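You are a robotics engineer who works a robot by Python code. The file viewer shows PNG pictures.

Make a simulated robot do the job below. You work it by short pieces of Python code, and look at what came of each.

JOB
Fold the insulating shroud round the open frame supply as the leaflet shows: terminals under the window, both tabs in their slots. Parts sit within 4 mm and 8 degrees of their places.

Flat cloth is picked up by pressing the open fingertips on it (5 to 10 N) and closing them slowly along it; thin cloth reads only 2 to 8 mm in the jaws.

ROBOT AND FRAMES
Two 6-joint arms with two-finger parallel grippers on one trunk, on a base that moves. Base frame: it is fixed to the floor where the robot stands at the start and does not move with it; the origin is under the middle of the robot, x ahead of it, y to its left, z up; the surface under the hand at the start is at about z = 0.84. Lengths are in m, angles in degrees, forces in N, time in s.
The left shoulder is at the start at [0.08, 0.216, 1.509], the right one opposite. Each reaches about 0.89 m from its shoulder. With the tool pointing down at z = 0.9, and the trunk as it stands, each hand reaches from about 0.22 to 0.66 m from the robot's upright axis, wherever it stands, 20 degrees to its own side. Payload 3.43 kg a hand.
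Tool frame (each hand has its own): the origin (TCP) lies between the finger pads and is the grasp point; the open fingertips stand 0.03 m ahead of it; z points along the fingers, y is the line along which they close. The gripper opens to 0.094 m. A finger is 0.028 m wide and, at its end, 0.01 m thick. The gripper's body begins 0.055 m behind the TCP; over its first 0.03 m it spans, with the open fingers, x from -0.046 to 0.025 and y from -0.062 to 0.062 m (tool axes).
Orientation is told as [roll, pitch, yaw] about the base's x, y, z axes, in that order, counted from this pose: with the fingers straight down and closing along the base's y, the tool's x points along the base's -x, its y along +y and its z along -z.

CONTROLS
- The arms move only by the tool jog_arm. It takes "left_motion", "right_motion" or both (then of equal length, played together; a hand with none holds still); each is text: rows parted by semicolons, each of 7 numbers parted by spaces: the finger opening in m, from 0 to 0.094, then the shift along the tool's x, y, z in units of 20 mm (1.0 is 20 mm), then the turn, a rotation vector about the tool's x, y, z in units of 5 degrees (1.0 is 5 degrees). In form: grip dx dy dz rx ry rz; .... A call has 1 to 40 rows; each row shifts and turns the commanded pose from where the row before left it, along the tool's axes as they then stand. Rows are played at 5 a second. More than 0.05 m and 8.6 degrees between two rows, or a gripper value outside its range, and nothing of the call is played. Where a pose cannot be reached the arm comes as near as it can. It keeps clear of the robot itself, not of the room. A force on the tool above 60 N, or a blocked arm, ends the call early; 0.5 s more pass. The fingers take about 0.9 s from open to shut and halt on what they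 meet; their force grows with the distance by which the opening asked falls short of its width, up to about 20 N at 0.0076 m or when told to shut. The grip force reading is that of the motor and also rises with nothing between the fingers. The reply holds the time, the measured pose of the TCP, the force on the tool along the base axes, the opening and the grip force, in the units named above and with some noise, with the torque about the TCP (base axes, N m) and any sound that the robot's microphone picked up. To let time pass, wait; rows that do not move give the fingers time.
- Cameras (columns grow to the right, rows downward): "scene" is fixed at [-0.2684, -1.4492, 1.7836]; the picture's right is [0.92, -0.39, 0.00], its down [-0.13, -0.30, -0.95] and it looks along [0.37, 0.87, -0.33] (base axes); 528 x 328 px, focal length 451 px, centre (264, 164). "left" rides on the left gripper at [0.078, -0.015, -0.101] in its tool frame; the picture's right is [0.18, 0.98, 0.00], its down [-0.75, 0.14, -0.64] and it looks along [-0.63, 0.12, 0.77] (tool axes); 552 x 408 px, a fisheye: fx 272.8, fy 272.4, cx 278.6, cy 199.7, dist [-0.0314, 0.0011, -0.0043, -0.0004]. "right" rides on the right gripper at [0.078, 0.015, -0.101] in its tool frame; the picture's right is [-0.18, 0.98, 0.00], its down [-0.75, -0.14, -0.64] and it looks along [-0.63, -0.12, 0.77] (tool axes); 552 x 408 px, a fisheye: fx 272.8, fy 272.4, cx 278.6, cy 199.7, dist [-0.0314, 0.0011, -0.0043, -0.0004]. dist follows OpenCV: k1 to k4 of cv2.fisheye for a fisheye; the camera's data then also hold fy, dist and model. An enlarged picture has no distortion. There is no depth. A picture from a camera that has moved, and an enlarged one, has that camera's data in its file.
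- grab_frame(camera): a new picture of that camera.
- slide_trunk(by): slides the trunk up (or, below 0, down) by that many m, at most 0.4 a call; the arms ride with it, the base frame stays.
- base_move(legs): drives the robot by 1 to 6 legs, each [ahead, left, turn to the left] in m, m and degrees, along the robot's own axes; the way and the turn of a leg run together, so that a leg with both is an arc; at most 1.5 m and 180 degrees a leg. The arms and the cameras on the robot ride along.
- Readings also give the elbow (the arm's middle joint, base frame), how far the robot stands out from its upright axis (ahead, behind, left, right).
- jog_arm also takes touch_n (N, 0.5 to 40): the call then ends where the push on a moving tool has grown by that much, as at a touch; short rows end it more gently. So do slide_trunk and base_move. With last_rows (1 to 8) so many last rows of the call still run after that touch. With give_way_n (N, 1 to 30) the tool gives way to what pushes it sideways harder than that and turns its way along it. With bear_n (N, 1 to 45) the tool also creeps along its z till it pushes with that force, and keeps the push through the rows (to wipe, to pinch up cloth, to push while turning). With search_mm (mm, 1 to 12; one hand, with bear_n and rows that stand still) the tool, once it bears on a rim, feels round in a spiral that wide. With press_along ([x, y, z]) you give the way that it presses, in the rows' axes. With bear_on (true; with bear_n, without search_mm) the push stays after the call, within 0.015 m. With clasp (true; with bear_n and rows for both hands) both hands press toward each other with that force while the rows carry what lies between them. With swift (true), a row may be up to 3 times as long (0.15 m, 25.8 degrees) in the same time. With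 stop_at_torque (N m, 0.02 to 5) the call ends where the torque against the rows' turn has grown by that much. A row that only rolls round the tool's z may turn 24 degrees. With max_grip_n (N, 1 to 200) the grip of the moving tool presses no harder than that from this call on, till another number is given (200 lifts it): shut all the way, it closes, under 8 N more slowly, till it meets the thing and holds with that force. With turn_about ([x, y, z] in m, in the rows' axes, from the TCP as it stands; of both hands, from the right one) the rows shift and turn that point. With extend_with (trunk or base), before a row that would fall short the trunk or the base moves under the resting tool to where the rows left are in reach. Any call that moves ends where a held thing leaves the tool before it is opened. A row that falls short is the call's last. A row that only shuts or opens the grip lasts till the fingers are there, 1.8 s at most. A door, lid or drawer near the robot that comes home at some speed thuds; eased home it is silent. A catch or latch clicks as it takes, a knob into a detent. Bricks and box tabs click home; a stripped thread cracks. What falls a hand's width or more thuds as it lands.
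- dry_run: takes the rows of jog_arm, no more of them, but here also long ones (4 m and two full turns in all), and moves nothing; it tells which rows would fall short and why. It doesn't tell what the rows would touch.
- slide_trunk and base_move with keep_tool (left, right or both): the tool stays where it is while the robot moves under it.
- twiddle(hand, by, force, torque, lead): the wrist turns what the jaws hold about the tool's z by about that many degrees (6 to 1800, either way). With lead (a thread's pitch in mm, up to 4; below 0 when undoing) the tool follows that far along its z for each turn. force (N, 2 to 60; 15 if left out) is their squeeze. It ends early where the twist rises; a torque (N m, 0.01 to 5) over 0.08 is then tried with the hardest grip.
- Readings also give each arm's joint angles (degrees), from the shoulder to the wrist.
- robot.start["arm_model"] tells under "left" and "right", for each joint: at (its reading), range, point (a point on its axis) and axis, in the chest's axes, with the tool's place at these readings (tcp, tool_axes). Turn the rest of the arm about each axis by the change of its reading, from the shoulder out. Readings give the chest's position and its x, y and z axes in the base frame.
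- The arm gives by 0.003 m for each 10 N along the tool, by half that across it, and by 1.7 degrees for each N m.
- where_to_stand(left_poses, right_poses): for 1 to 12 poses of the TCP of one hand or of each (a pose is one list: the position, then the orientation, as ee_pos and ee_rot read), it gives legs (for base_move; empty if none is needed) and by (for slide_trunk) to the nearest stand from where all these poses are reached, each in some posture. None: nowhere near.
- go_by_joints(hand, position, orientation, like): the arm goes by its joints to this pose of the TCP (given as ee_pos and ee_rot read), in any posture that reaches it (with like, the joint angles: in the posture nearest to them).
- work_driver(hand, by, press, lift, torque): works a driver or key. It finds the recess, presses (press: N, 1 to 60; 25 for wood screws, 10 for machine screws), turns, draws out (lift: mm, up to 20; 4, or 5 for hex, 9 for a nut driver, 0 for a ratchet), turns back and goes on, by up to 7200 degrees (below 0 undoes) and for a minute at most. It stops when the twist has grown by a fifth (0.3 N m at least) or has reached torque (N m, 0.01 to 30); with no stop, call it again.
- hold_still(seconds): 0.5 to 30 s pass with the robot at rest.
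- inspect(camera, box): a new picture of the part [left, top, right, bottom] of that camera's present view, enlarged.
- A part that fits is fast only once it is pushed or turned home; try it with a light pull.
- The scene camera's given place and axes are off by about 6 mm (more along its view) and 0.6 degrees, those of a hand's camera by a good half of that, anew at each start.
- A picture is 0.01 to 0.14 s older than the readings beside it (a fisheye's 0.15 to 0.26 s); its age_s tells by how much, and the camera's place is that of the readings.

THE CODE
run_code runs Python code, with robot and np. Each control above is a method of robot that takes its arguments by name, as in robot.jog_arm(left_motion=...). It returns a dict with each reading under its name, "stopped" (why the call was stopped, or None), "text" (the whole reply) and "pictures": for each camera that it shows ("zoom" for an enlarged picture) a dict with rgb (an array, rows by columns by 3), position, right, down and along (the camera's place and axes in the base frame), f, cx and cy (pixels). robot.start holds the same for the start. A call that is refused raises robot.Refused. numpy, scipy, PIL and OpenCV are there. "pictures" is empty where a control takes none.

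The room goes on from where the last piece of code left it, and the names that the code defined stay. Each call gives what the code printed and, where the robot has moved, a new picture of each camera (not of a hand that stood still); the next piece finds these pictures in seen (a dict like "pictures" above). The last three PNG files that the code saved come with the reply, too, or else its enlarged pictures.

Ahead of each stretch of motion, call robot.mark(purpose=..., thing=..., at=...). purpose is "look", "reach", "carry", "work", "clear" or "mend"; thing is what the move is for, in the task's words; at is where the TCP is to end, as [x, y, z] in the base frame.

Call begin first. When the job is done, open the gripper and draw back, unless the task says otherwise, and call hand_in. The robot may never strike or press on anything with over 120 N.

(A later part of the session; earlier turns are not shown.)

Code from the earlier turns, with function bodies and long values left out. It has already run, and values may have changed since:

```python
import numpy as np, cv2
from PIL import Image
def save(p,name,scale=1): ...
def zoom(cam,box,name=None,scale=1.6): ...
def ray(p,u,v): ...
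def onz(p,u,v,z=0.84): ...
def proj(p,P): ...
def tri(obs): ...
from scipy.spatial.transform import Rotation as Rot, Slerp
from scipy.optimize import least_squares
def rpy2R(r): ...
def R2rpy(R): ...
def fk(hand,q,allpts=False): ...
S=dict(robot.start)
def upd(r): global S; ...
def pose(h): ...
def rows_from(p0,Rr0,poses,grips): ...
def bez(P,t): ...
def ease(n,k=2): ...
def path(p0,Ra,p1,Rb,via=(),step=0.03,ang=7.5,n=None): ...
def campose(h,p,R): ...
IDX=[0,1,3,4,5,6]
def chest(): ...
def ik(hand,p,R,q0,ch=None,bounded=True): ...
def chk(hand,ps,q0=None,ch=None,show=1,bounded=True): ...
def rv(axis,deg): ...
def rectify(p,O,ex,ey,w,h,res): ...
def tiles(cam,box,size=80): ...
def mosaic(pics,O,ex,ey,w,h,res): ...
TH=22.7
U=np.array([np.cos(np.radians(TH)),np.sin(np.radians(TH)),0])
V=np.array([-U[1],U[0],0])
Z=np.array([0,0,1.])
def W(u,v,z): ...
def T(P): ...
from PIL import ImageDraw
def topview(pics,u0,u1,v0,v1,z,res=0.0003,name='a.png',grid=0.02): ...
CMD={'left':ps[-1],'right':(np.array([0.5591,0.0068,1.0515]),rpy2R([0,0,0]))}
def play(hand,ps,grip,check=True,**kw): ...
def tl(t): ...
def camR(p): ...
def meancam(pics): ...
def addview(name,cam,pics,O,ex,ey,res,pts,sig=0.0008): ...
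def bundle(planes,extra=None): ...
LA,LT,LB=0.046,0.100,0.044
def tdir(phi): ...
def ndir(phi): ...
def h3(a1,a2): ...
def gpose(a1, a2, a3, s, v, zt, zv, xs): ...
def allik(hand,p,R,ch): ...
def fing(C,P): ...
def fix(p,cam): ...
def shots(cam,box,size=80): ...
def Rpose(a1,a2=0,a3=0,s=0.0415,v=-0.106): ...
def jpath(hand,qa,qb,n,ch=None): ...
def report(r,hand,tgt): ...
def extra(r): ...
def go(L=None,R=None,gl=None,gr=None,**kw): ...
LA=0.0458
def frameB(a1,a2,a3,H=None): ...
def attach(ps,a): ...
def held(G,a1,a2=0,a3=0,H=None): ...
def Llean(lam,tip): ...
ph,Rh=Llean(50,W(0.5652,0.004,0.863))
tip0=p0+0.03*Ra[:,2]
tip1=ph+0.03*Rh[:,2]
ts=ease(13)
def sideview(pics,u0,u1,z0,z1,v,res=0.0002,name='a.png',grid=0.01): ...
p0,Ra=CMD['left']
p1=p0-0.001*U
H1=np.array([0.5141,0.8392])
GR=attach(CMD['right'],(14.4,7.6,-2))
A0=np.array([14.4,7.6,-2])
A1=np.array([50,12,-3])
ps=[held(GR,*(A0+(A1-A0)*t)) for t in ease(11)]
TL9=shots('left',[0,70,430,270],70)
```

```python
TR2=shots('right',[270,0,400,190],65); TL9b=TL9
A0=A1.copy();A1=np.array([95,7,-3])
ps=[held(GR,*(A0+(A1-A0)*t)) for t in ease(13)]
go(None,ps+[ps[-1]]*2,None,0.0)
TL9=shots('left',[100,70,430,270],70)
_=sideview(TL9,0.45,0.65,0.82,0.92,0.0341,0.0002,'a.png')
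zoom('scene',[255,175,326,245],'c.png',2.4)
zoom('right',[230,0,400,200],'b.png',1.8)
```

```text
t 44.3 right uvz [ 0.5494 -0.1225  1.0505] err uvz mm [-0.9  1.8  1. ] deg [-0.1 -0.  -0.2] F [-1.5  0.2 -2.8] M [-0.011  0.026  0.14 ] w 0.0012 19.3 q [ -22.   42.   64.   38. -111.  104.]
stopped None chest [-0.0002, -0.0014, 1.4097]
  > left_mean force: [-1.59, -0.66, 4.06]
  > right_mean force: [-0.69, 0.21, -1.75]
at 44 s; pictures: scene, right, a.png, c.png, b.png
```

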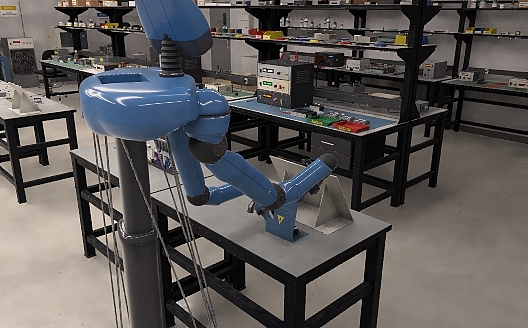

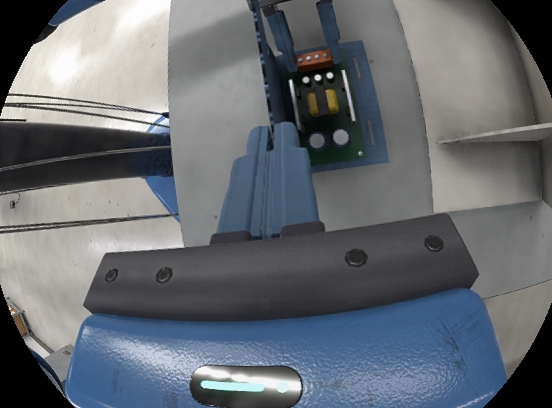

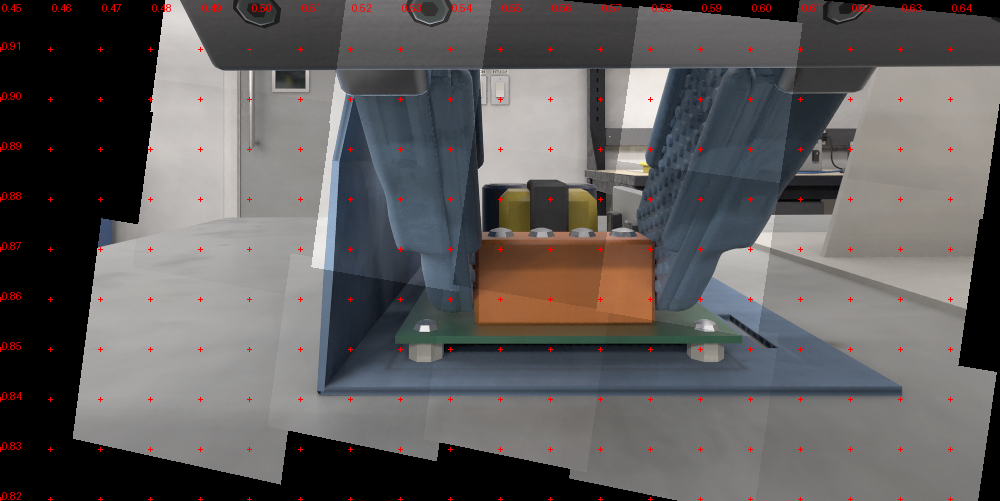

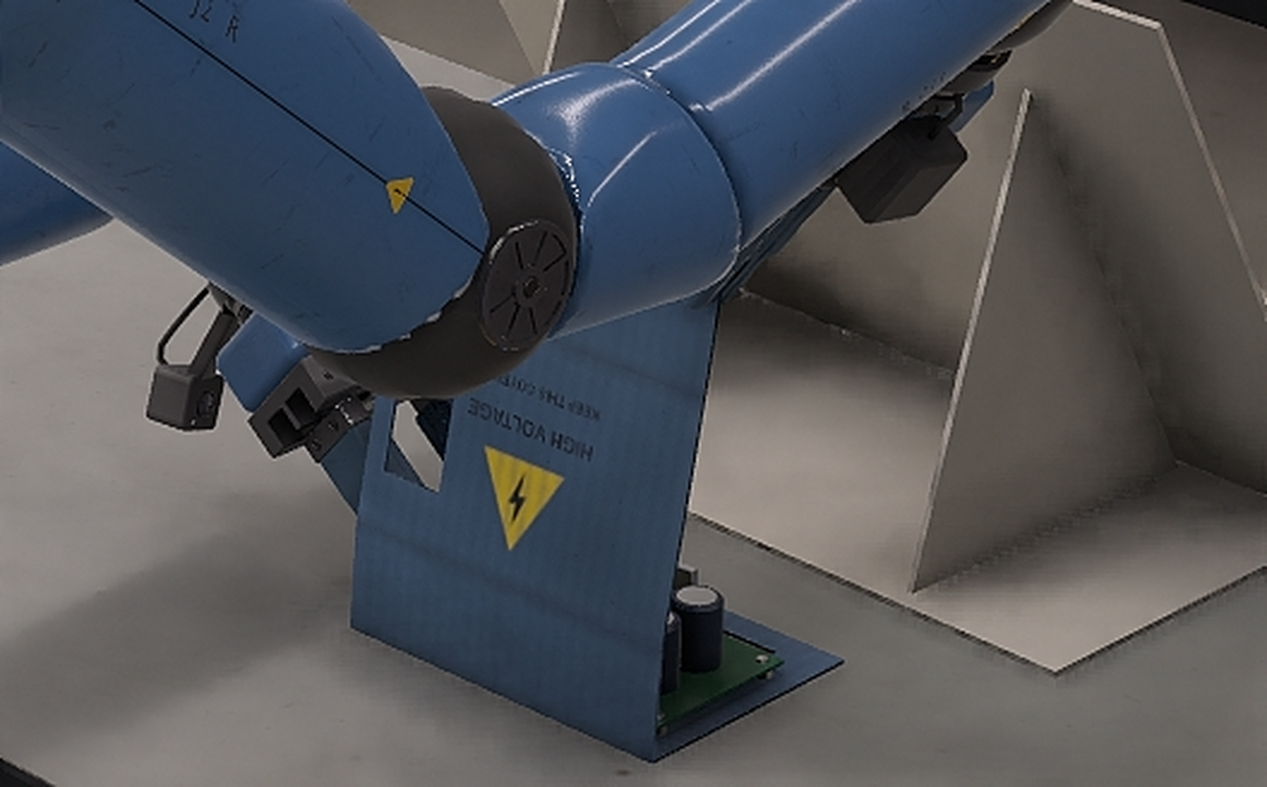

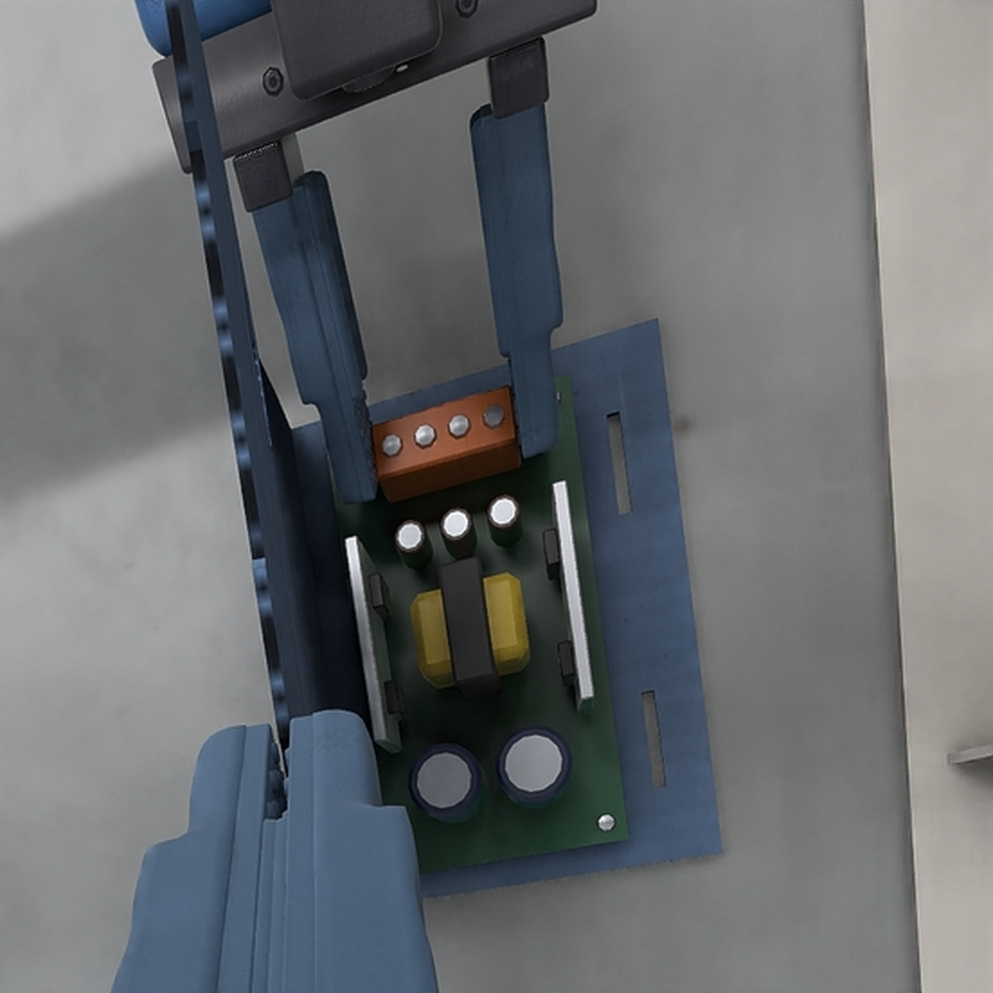

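```python
TR3=shots('right',[270,20,400,190],65)
robot.mark(purpose='clear',thing='insulating shroud',at=CMD['right'][0].tolist())
go(None,[CMD['right']]*3,None,0.094)
TL9=shots('left',[100,70,430,270],70)
_=sideview(TL9,0.45,0.65,0.82,0.92,0.0341,0.0002,'a.png')
zoom('scene',[255,175,326,245],'c.png',2.4)
zr=zoom('right',[140,0,400,240],'b.png',1.8)
```

```text
t 46.0 right uvz [ 0.5503 -0.1236  1.0506] err uvz mm [-0.   0.6  1.1] deg [-0.1 -0.   0. ] F [-0.4 -0.4 -0.2] M [ 0.041 -0.006  0.03 ] w 0.0938 0.0 q [ -22.   42.   64.   38. -111.  104.]
stopped None chest [-0.0002, -0.0015, 1.4098]
  > left_mean force: [-0.9, -0.91, 4.17]
  > right_mean force: [-0.38, 0.12, -0.11]
at 46 s; pictures: scene, right, a.png, c.png, b.png
```

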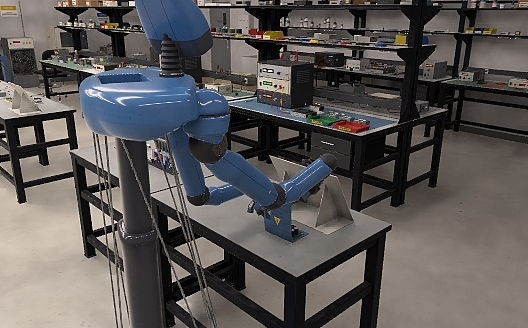

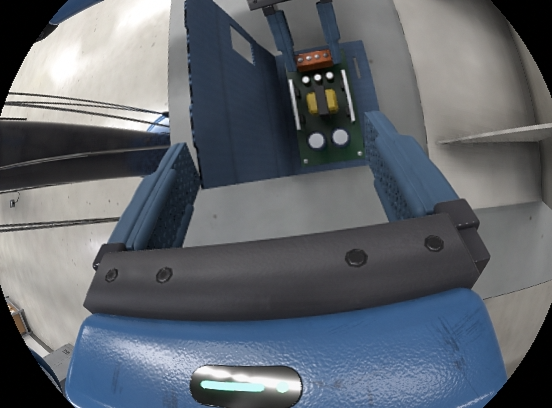

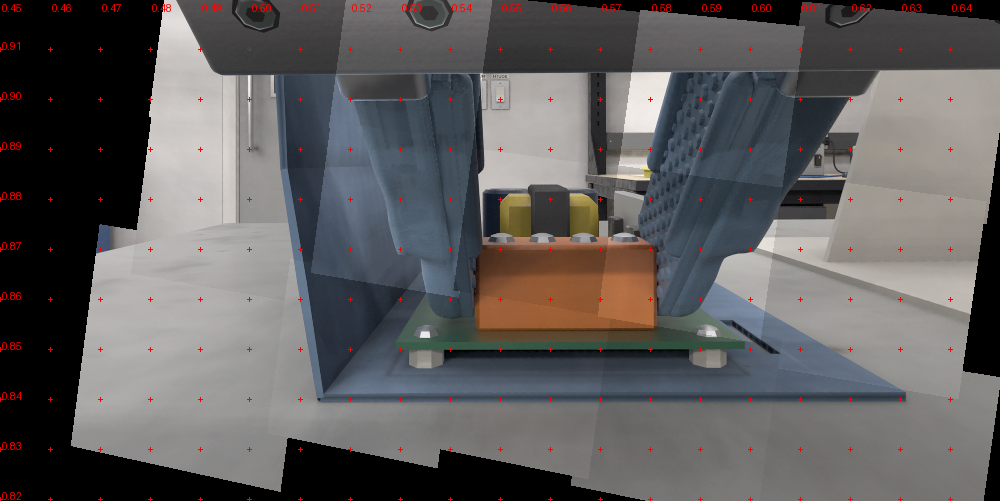

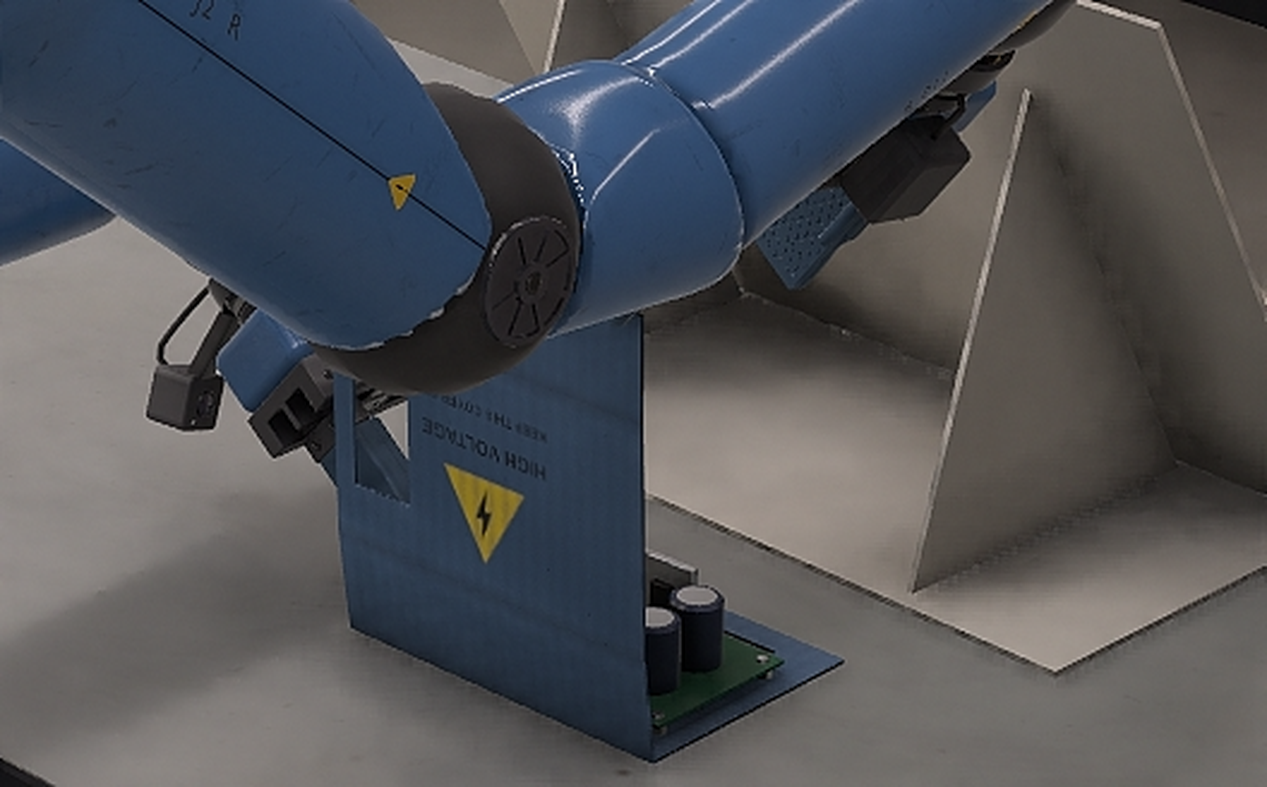

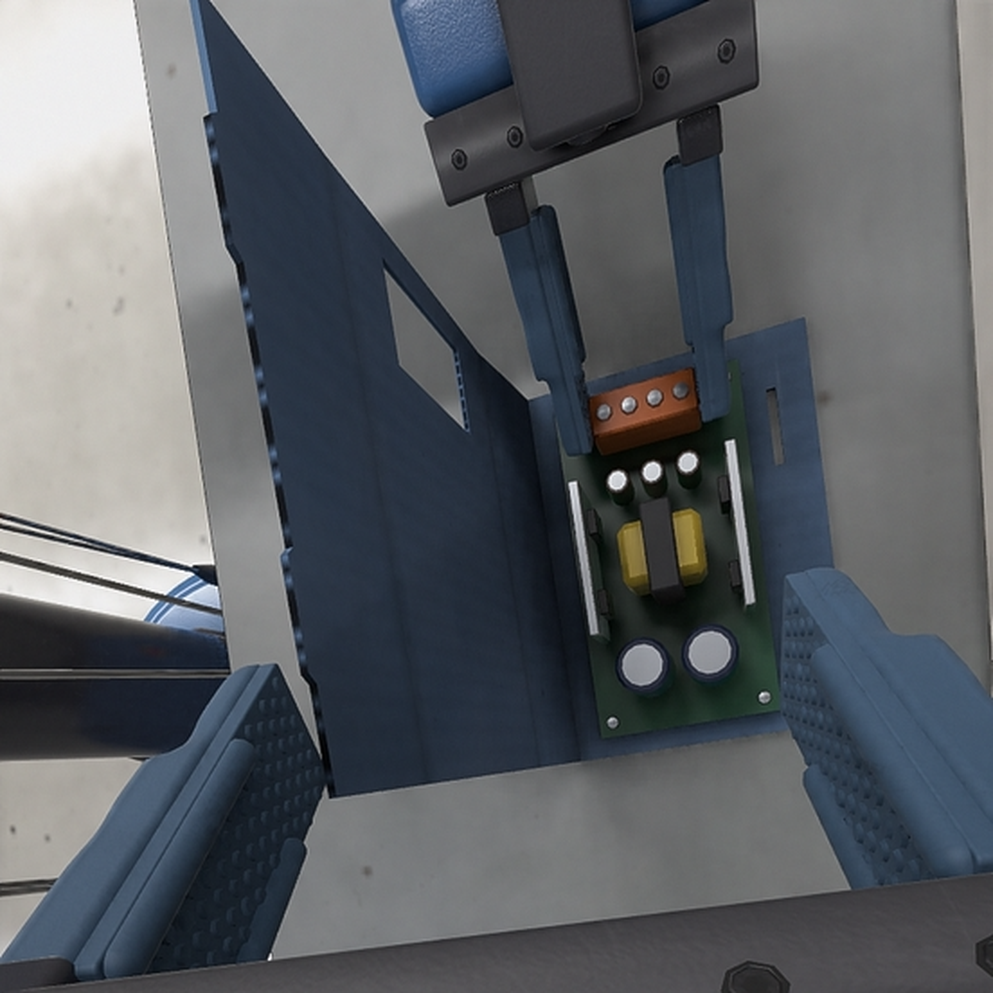

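```python
pL,RL=pose('left')
SS=shots('scene',[235,170,300,225],70)
O=pL+RL@np.array([0.14,-0.015,-0.30])
im=mosaic(SS,O,RL[:,2],-RL[:,0],0.35,0.24,0.0003); I=Image.fromarray(im); D=ImageDraw.Draw(I)
for zz in np.arange(-0.30,0.05,0.02):
    D.text(((zz+0.30)/0.0003,2),'%.2f'%zz,fill=(255,0,0))
    for xx in np.arange(-0.1,0.14,0.02):
        x,y=(zz+0.3)/0.0003,(0.14-xx)/0.0003; D.line([x-2,y,x+2,y],fill=(255,0,0)); D.line([x,y-2,x,y+2],fill=(255,0,0)); D.text((2,y),'%.2f'%xx,fill=(255,0,0))
I.save('a.png')
_=topview(TR3,0.49,0.72,-0.15,0.07,0.8398,0.00022,'b.png',0.01)
p=fix(zoom('scene',[290,140,350,200]),'scene'); pR,RR=pose('right'); wc=pR-0.205*RR[:,2]
I=Image.fromarray(p['rgb']).resize((1056,656)); D=ImageDraw.Draw(I); c=proj(p,wc)[0]*2; k=2*p['f']/((wc-p['position'])@p['along'])
for rr in (0.04,0.05,0.06): D.ellipse([c[0]-rr*k,c[1]-rr*k,c[0]+rr*k,c[1]+rr*k],outline=(255,0,0))
I.save('c.png')
```

```text
at 46 s; pictures: a.png, b.png, c.png
```

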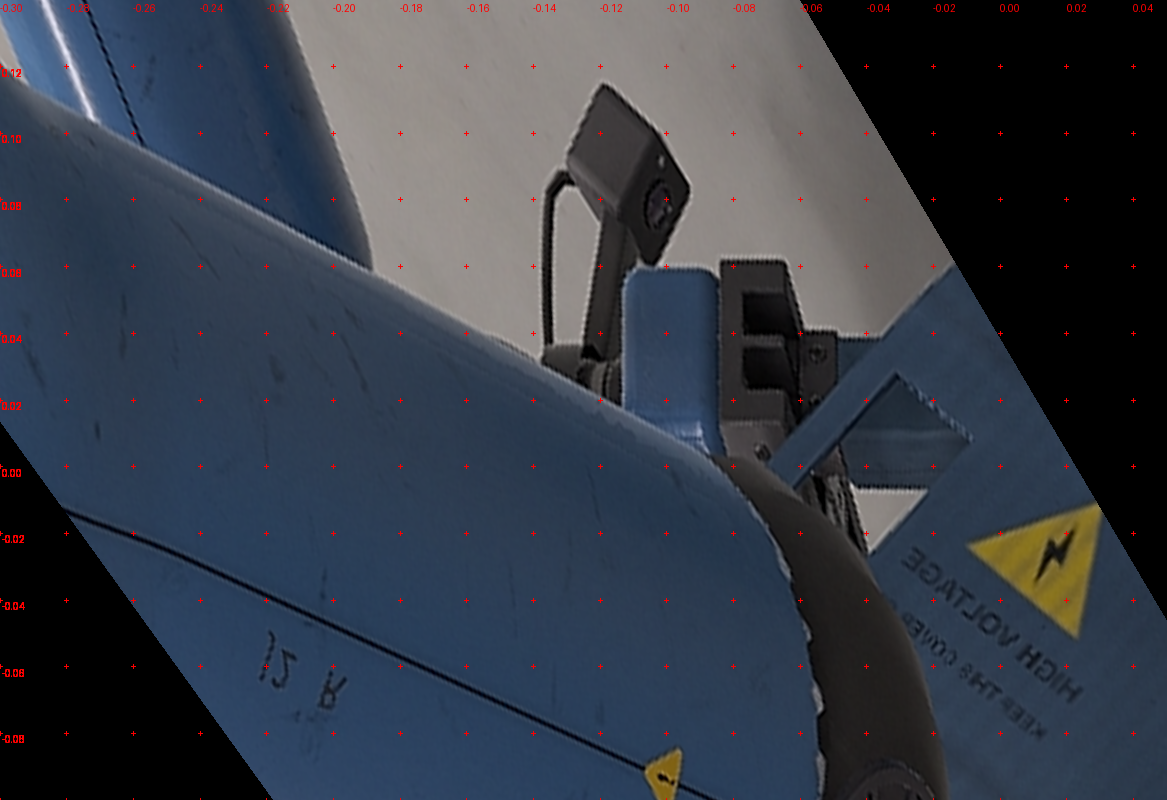

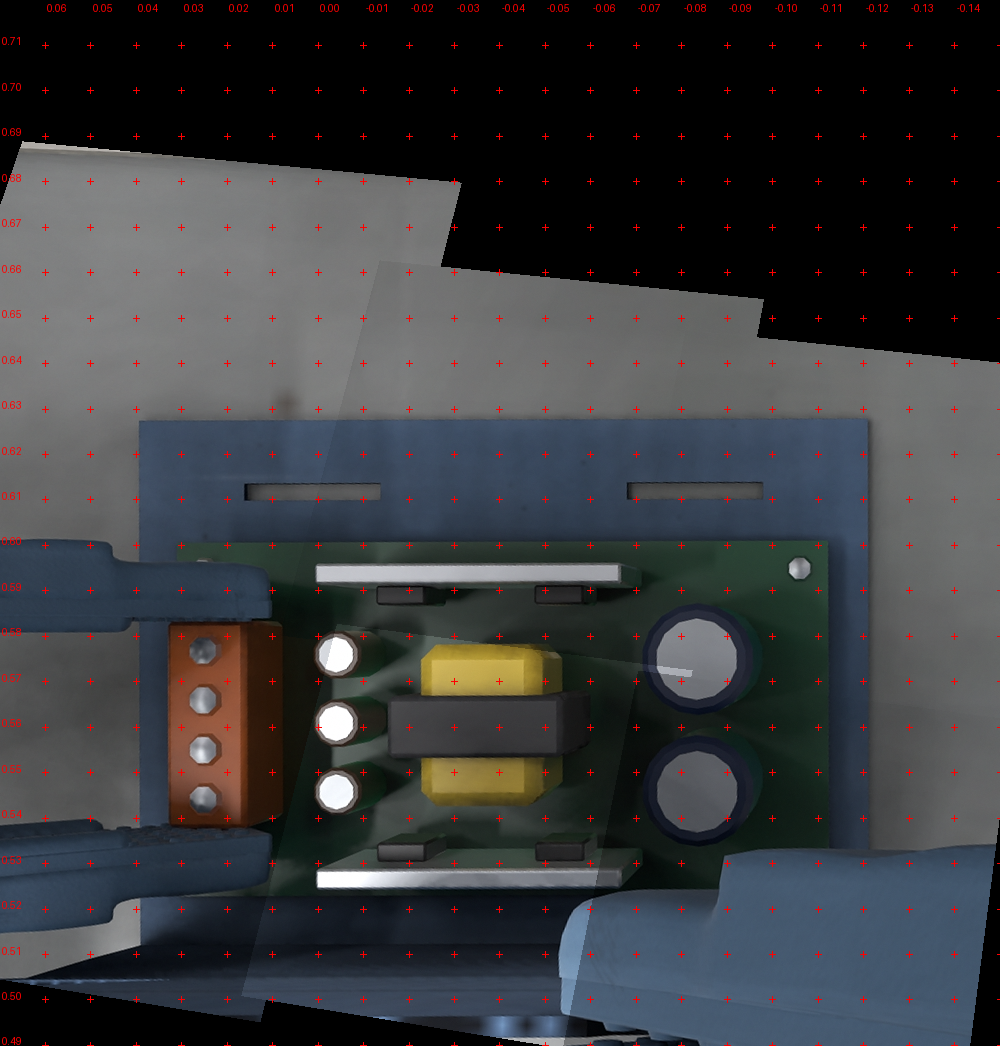

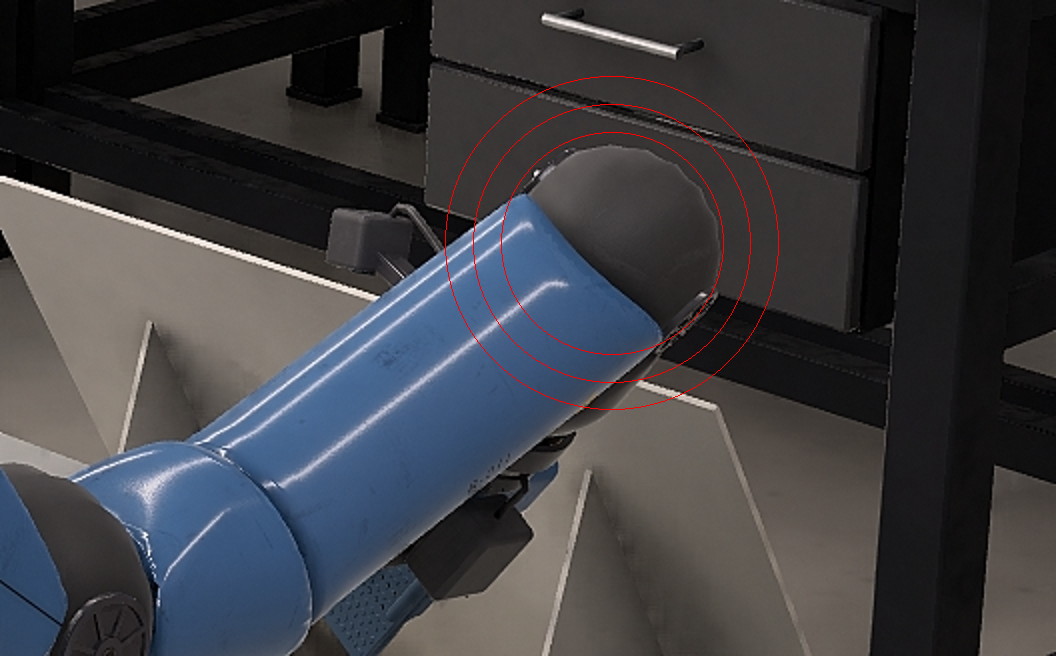

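```python
AL=21.;aL=np.radians(AL)
def Lgrip(a1,a2,a3,s=0.0245,v=0.023): return gpose(a1,a2,a3,s,v,np.sin(aL),-np.cos(aL),1)
BODY=np.array([[x,y,z] for x,ys in ((0.025,(-.062,.062)),(-0.025,(-.062,.062)),(-0.046,(-.03,.03))) for y in ys for z in (-0.055,-0.11)])
def lowest(p,R,sg=1):
    cam=np.array([[0.104,-0.015*sg+y,z] for y in (-.018,.018) for z in (-0.113,)]+[[0.09,-0.015*sg+y,-0.137] for y in (-.015,.015)])
    return [round(float(x-0.8385),3) for x in ((p+BODY@R.T)[:,2].min(),(p+cam@R.T)[:,2].min(),(p-0.205*R[:,2])[2]-0.046)]
Acur=np.array([81.4,5.9,-1.5])
ppre,Rpre=Lgrip(*Acur,v=0.048); tip1=ppre+0.03*Rpre[:,2]
p0,Ra=CMD['left']; tip0=p0+0.03*Ra[:,2]+0.002*Z
w=Rot.from_matrix(Ra.T@Rpre).as_rotvec(); ps=[]
for t in ease(17):
    R=Ra@Rot.from_rotvec(w*np.clip((t-0.15)/0.85,0,1)).as_matrix()
    tip=bez([tip0,tip0-0.075*Ra[:,2],tip1+0.03*V-0.02*Z,tip1],t); ps.append((tip-0.03*R[:,2],R))
for (p,R),(q,e) in zip(ps,chk('left',ps,show=0)): print(T(p+0.03*R[:,2]).round(3),q[IDX].round(),round(e,1),lowest(p,R))
psL=ps
```

```text
[0.564 0.008 0.865] [ 26.   9.  80.  50. -92. -92.] 0.0 [0.062, 0.039, 0.132]
[0.563 0.015 0.872] [ 27.   9.  82.  50. -93. -92.] 0.0 [0.069, 0.046, 0.139]
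[0.561 0.025 0.883] [ 28.   8.  84.  50. -96. -91.] 0.0 [0.08, 0.056, 0.149]
[0.558 0.034 0.894] [ 31.   8.  85.  54. -98. -93.] 0.0 [0.085, 0.056, 0.149]
[0.553 0.041 0.905] [  33.    8.   84.   58. -100.  -95.] 0.0 [0.09, 0.053, 0.144]
[0.548 0.048 0.917] [  36.    7.   83.   63. -102.  -96.] 0.0 [0.094, 0.05, 0.139]
[0.542 0.053 0.929] [  38.    7.   83.   67. -104.  -97.] 0.0 [0.098, 0.047, 0.133]
[0.536 0.057 0.94 ] [  40.    7.   82.   72. -106.  -98.] 0.0 [0.102, 0.044, 0.126]
[0.529 0.06  0.952] [  41.    7.   81.   76. -107.  -99.] 0.0 [0.105, 0.041, 0.118]
[0.523 0.062 0.962] [  42.    6.   80.   80. -109.  -99.] 0.0 [0.108, 0.039, 0.109]
[0.517 0.063 0.973] [  42.    6.   78.   85. -110. -100.] 0.0 [0.111, 0.036, 0.1]
[0.512 0.062 0.982] [  43.    5.   77.   89. -111. -100.] 0.0 [0.111, 0.033, 0.09]
[0.507 0.06  0.99 ] [  42.    5.   75.   93. -111. -101.] 0.0 [0.108, 0.031, 0.079]
[0.504 0.058 0.998] [  42.    5.   73.   98. -112. -102.] 0.0 [0.103, 0.027, 0.067]
[0.502 0.053 1.004] [  40.    5.   71.  102. -112. -103.] 0.0 [0.098, 0.024, 0.054]
[0.501 0.05  1.007] [  39.    5.   69.  105. -112. -104.] 0.0 [0.095, 0.021, 0.045]
[0.501 0.048 1.009] [  39.    6.   67.  106. -112. -105.] 0.0 [0.092, 0.02, 0.04]
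at 46 s; pictures: none, as the robot has not moved
```

```python
pgL,RgL=Lgrip(*Acur)
robot.mark(purpose='reach',thing='insulating shroud, front wall',at=pgL.tolist())
p0,Ra=CMD['left']
go([(p0,Ra)]+psL+[psL[-1]]*2,None,0.054)
TL10=shots('left',[170,0,400,255],70)
_=sideview(TL10,0.43,0.58,0.90,1.06,0.035,0.00018,'a.png')
zoom('scene',[235,165,326,245],'c.png',2.4)
zr=zoom('right',[140,0,400,240],'b.png',1.8)
```

```text
t 51.1 left uvz [0.5022 0.0764 0.9977] err uvz mm [ 0.7  0.4 -0.4] deg [ 0.1 -0.4  0.2] F [0.2 0.9 0. ] M [ 0.017  0.015 -0.03 ] w 0.0537 0.1 q [  39.    5.   68.  106. -112. -105.]
stopped None chest [0.0007, -0.0, 1.408]
  > left_mean force: [0.04, 0.28, 0.02]
  > right_mean force: [-0.39, -0.01, -0.32]
at 51 s; pictures: scene, left, a.png, c.png, b.png
```

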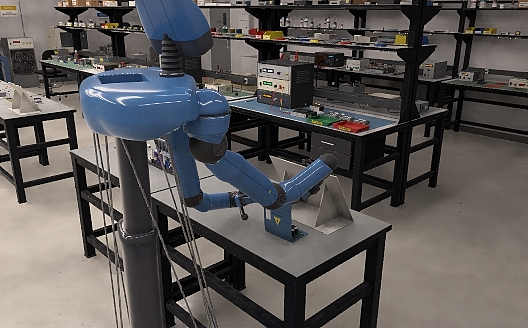

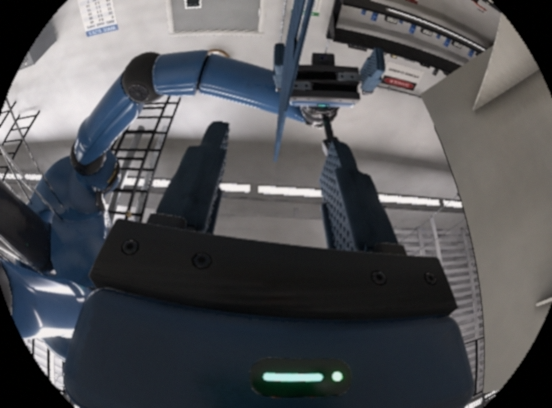

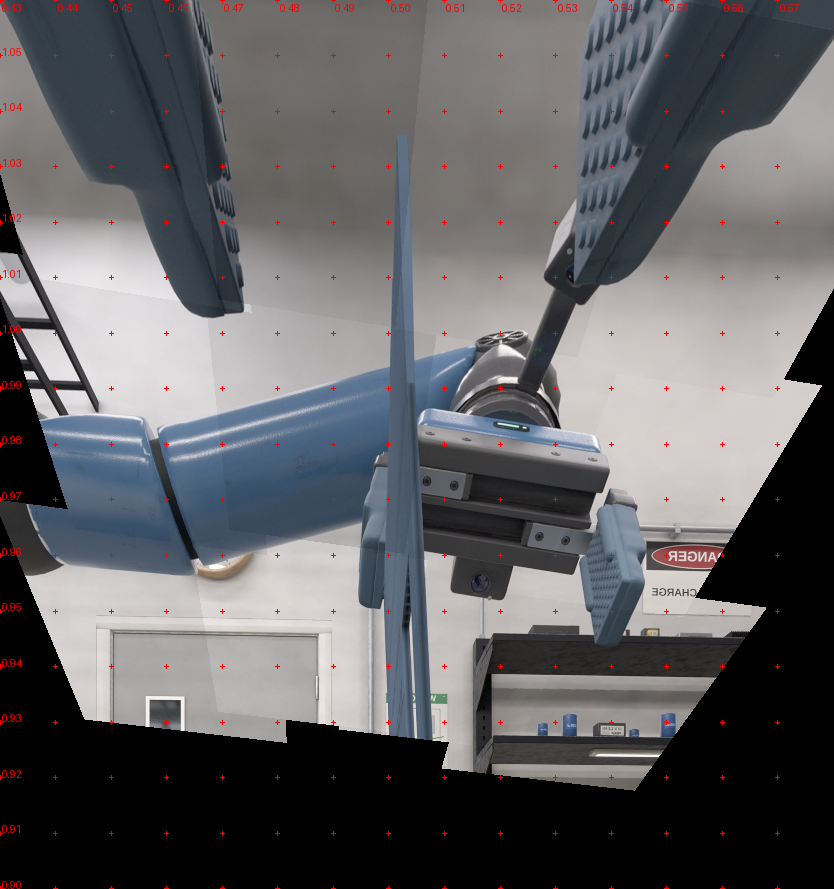

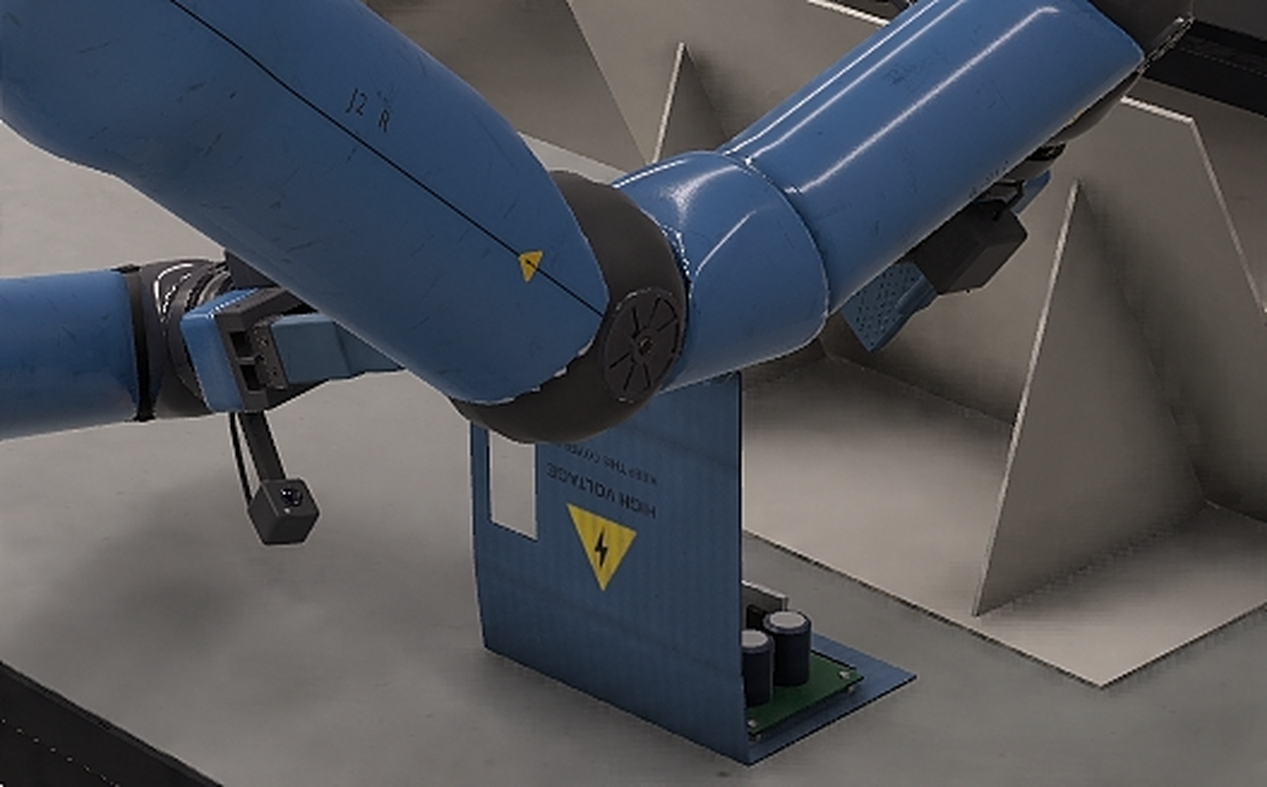

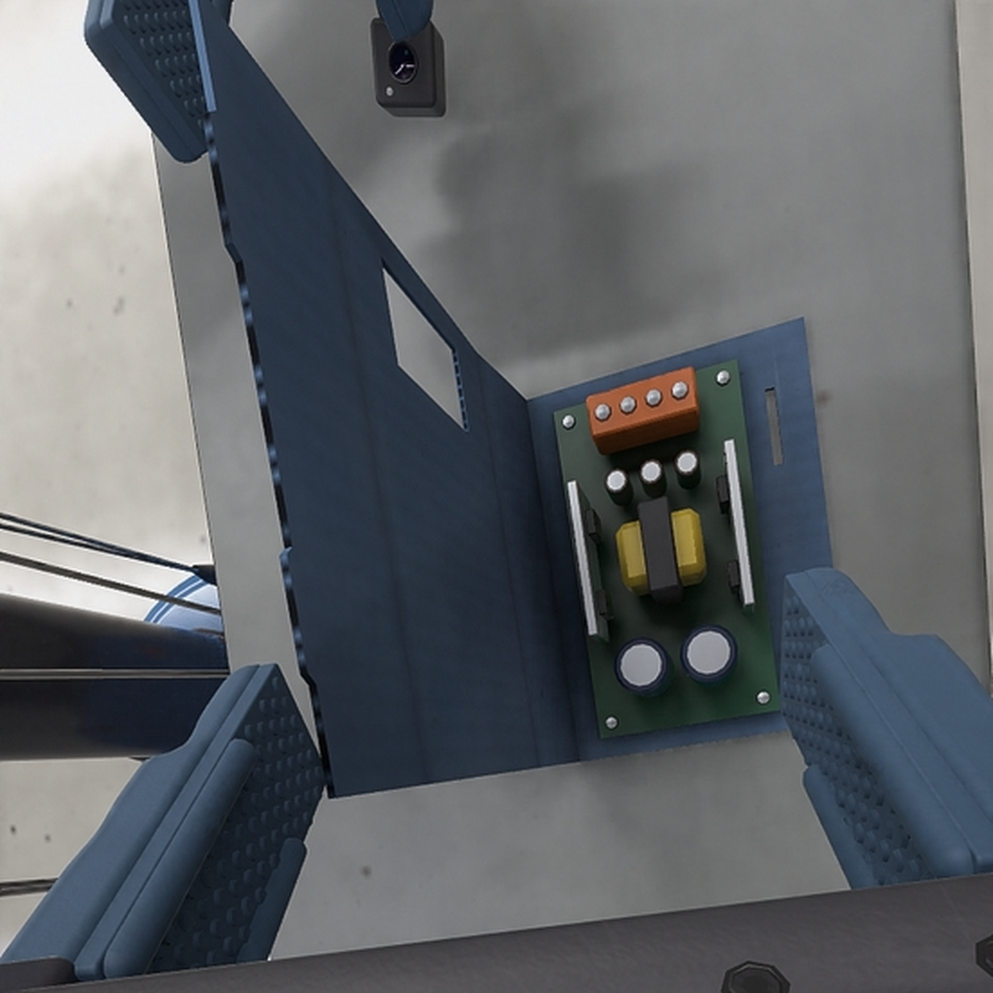

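```python
ZL=[fix(zoom('left',b),'left') for b in ([250,105,310,165],[255,55,315,115],[265,0,325,60])]
cL=ZL[0]['position']; print(T(cL))
def angview(pics,el0,el1,w=0.12,res=0.0006,sx=3):
    els=np.radians(el1)-np.arange(0,np.radians(el1-el0),res); us=np.arange(-0.04,w,res/sx)
    Dd=(-np.cos(els)[:,None,None]*V+np.sin(els)[:,None,None]*Z)+us[None,:,None]*U
    out=np.zeros(Dd.shape,np.uint8)
    for p in pics:
        uv=proj(p,p['position']+Dd.reshape(-1,3)).reshape(len(els),len(us),2).astype(np.float32)
        im=cv2.remap(p['rgb'],uv[...,0],uv[...,1],cv2.INTER_CUBIC); mk=(uv.min(2)>1)&(uv.max(2)<550); out[mk]=im[mk]
    out=np.clip(300*(out/255.)**0.6,0,255).astype(np.uint8)
    I=Image.fromarray(out); D=ImageDraw.Draw(I)
    for e in range(int(el0)+1,int(el1)+1):
        y=np.radians(el1-e)/res; D.line([0,y,12,y],fill=(255,0,0)); D.text((14,y-5),str(e),fill=(255,0,0))
    return I
angview(ZL,18,56).save('a.png')
zoom('right',[160,0,260,50],'b.png',1.8)
```

```text
[0.4971 0.1423 0.8952]
at 51 s; pictures: a.png, b.png
```

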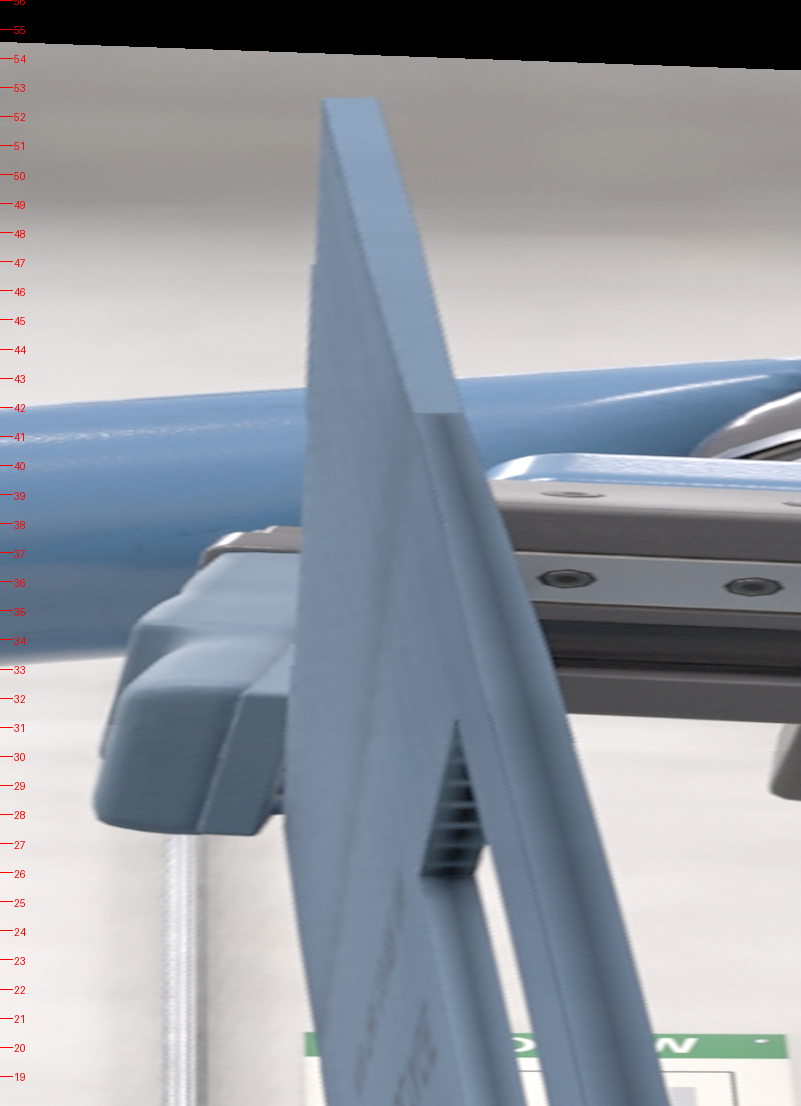

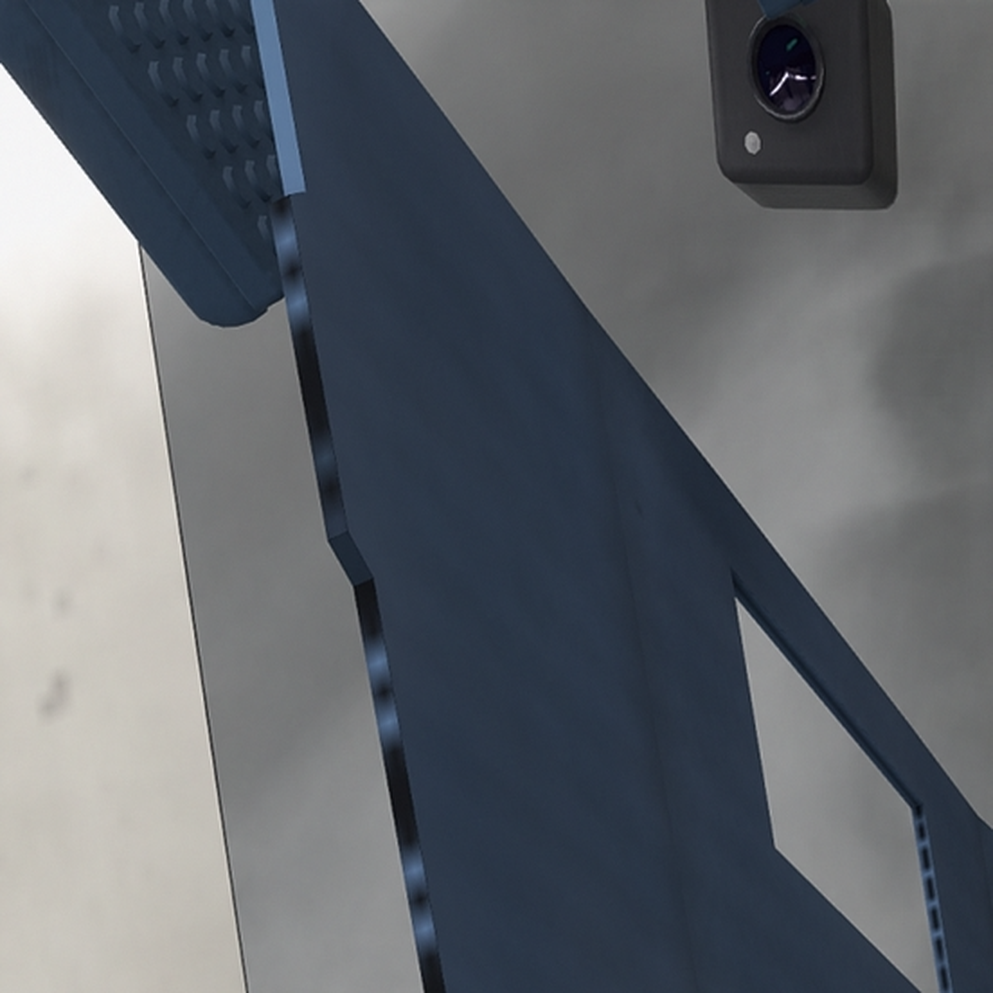

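```python
feat=[(0,0,99),(0,-0.0438,413),(0.0255,0.002,265),(0.010,-0.068,719),(0.040,-0.068,877),(0.160,0,830)]
wts=[1,.5,.5,1,1,.15]
def f(x): return [w*(np.degrees(np.arctan2(x[1]+dz,x[0]+dv_))+x[2]-(56-y*0.034377)) for (dv_,dz,y),w in zip(feat,wts)]
s=least_squares(f,[0.106,0.138,0]); print(s.x,s.fun,np.sqrt(np.diag(np.linalg.inv(s.jac.T@s.jac)))*0.06)
def overlay(p,segs,name,scale=2):
    I=Image.fromarray(np.clip(255*(p['rgb']/255.)**0.75,0,255).astype(np.uint8)); I=I.resize((int(I.width*scale),int(I.height*scale)),Image.LANCZOS); D=ImageDraw.Draw(I)
    for sg in segs:
        uv=(proj(p,np.array(sg))+0.5)*scale-0.5
        if len(uv)==1: x,y=uv[0]; D.ellipse([x-3,y-3,x+3,y+3],outline=(255,0,0))
        else: D.line([tuple(x) for x in uv],fill=(255,60,0),width=1)
    I.save(name)
def chain(a,v,H=None):
    H=H1 if H is None else H; o=W(H[0],v,H[1]); h2=o+LA*tdir(a[0]); h3_=h2+LT*tdir(a[0]+a[1])
    return [o+0.1165*U,o,h2,h3_,h3_+0.044*tdir(sum(a))]
def handsegs(h):
    p,R=pose(h); w=S[h+'_gripper_width']/2; sg=1 if h=='left' else -1
    out=[[p+R@np.array([0.078,-0.015*sg,-0.101])]]
    for y in (-w,w): out.append([p+R@np.array([x,y,z]) for x,z in ((.014,-.02),(.014,.03),(-.014,.03),(-.014,-.02))])
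    return out
segs=[chain(Acur,0.035),chain(Acur,-0.125)]+handsegs('left')+handsegs('right')
overlay(fix(zoom('scene',[232,186,312,244]),'scene'),segs,'a.png',3)
overlay(fix(zoom('right',[160,0,390,190]),'right'),segs,'b.png',2)
overlay(fix(zoom('left',[250,30,400,170]),'left'),segs,'c.png',2)
```

```text
[0.1066 0.1383 0.2057] [-0.008  -0.0153  0.0234  0.0188 -0.0185  0.0242] [0.0008 0.0005 0.2887]
at 51 s; pictures: a.png, b.png, c.png
```

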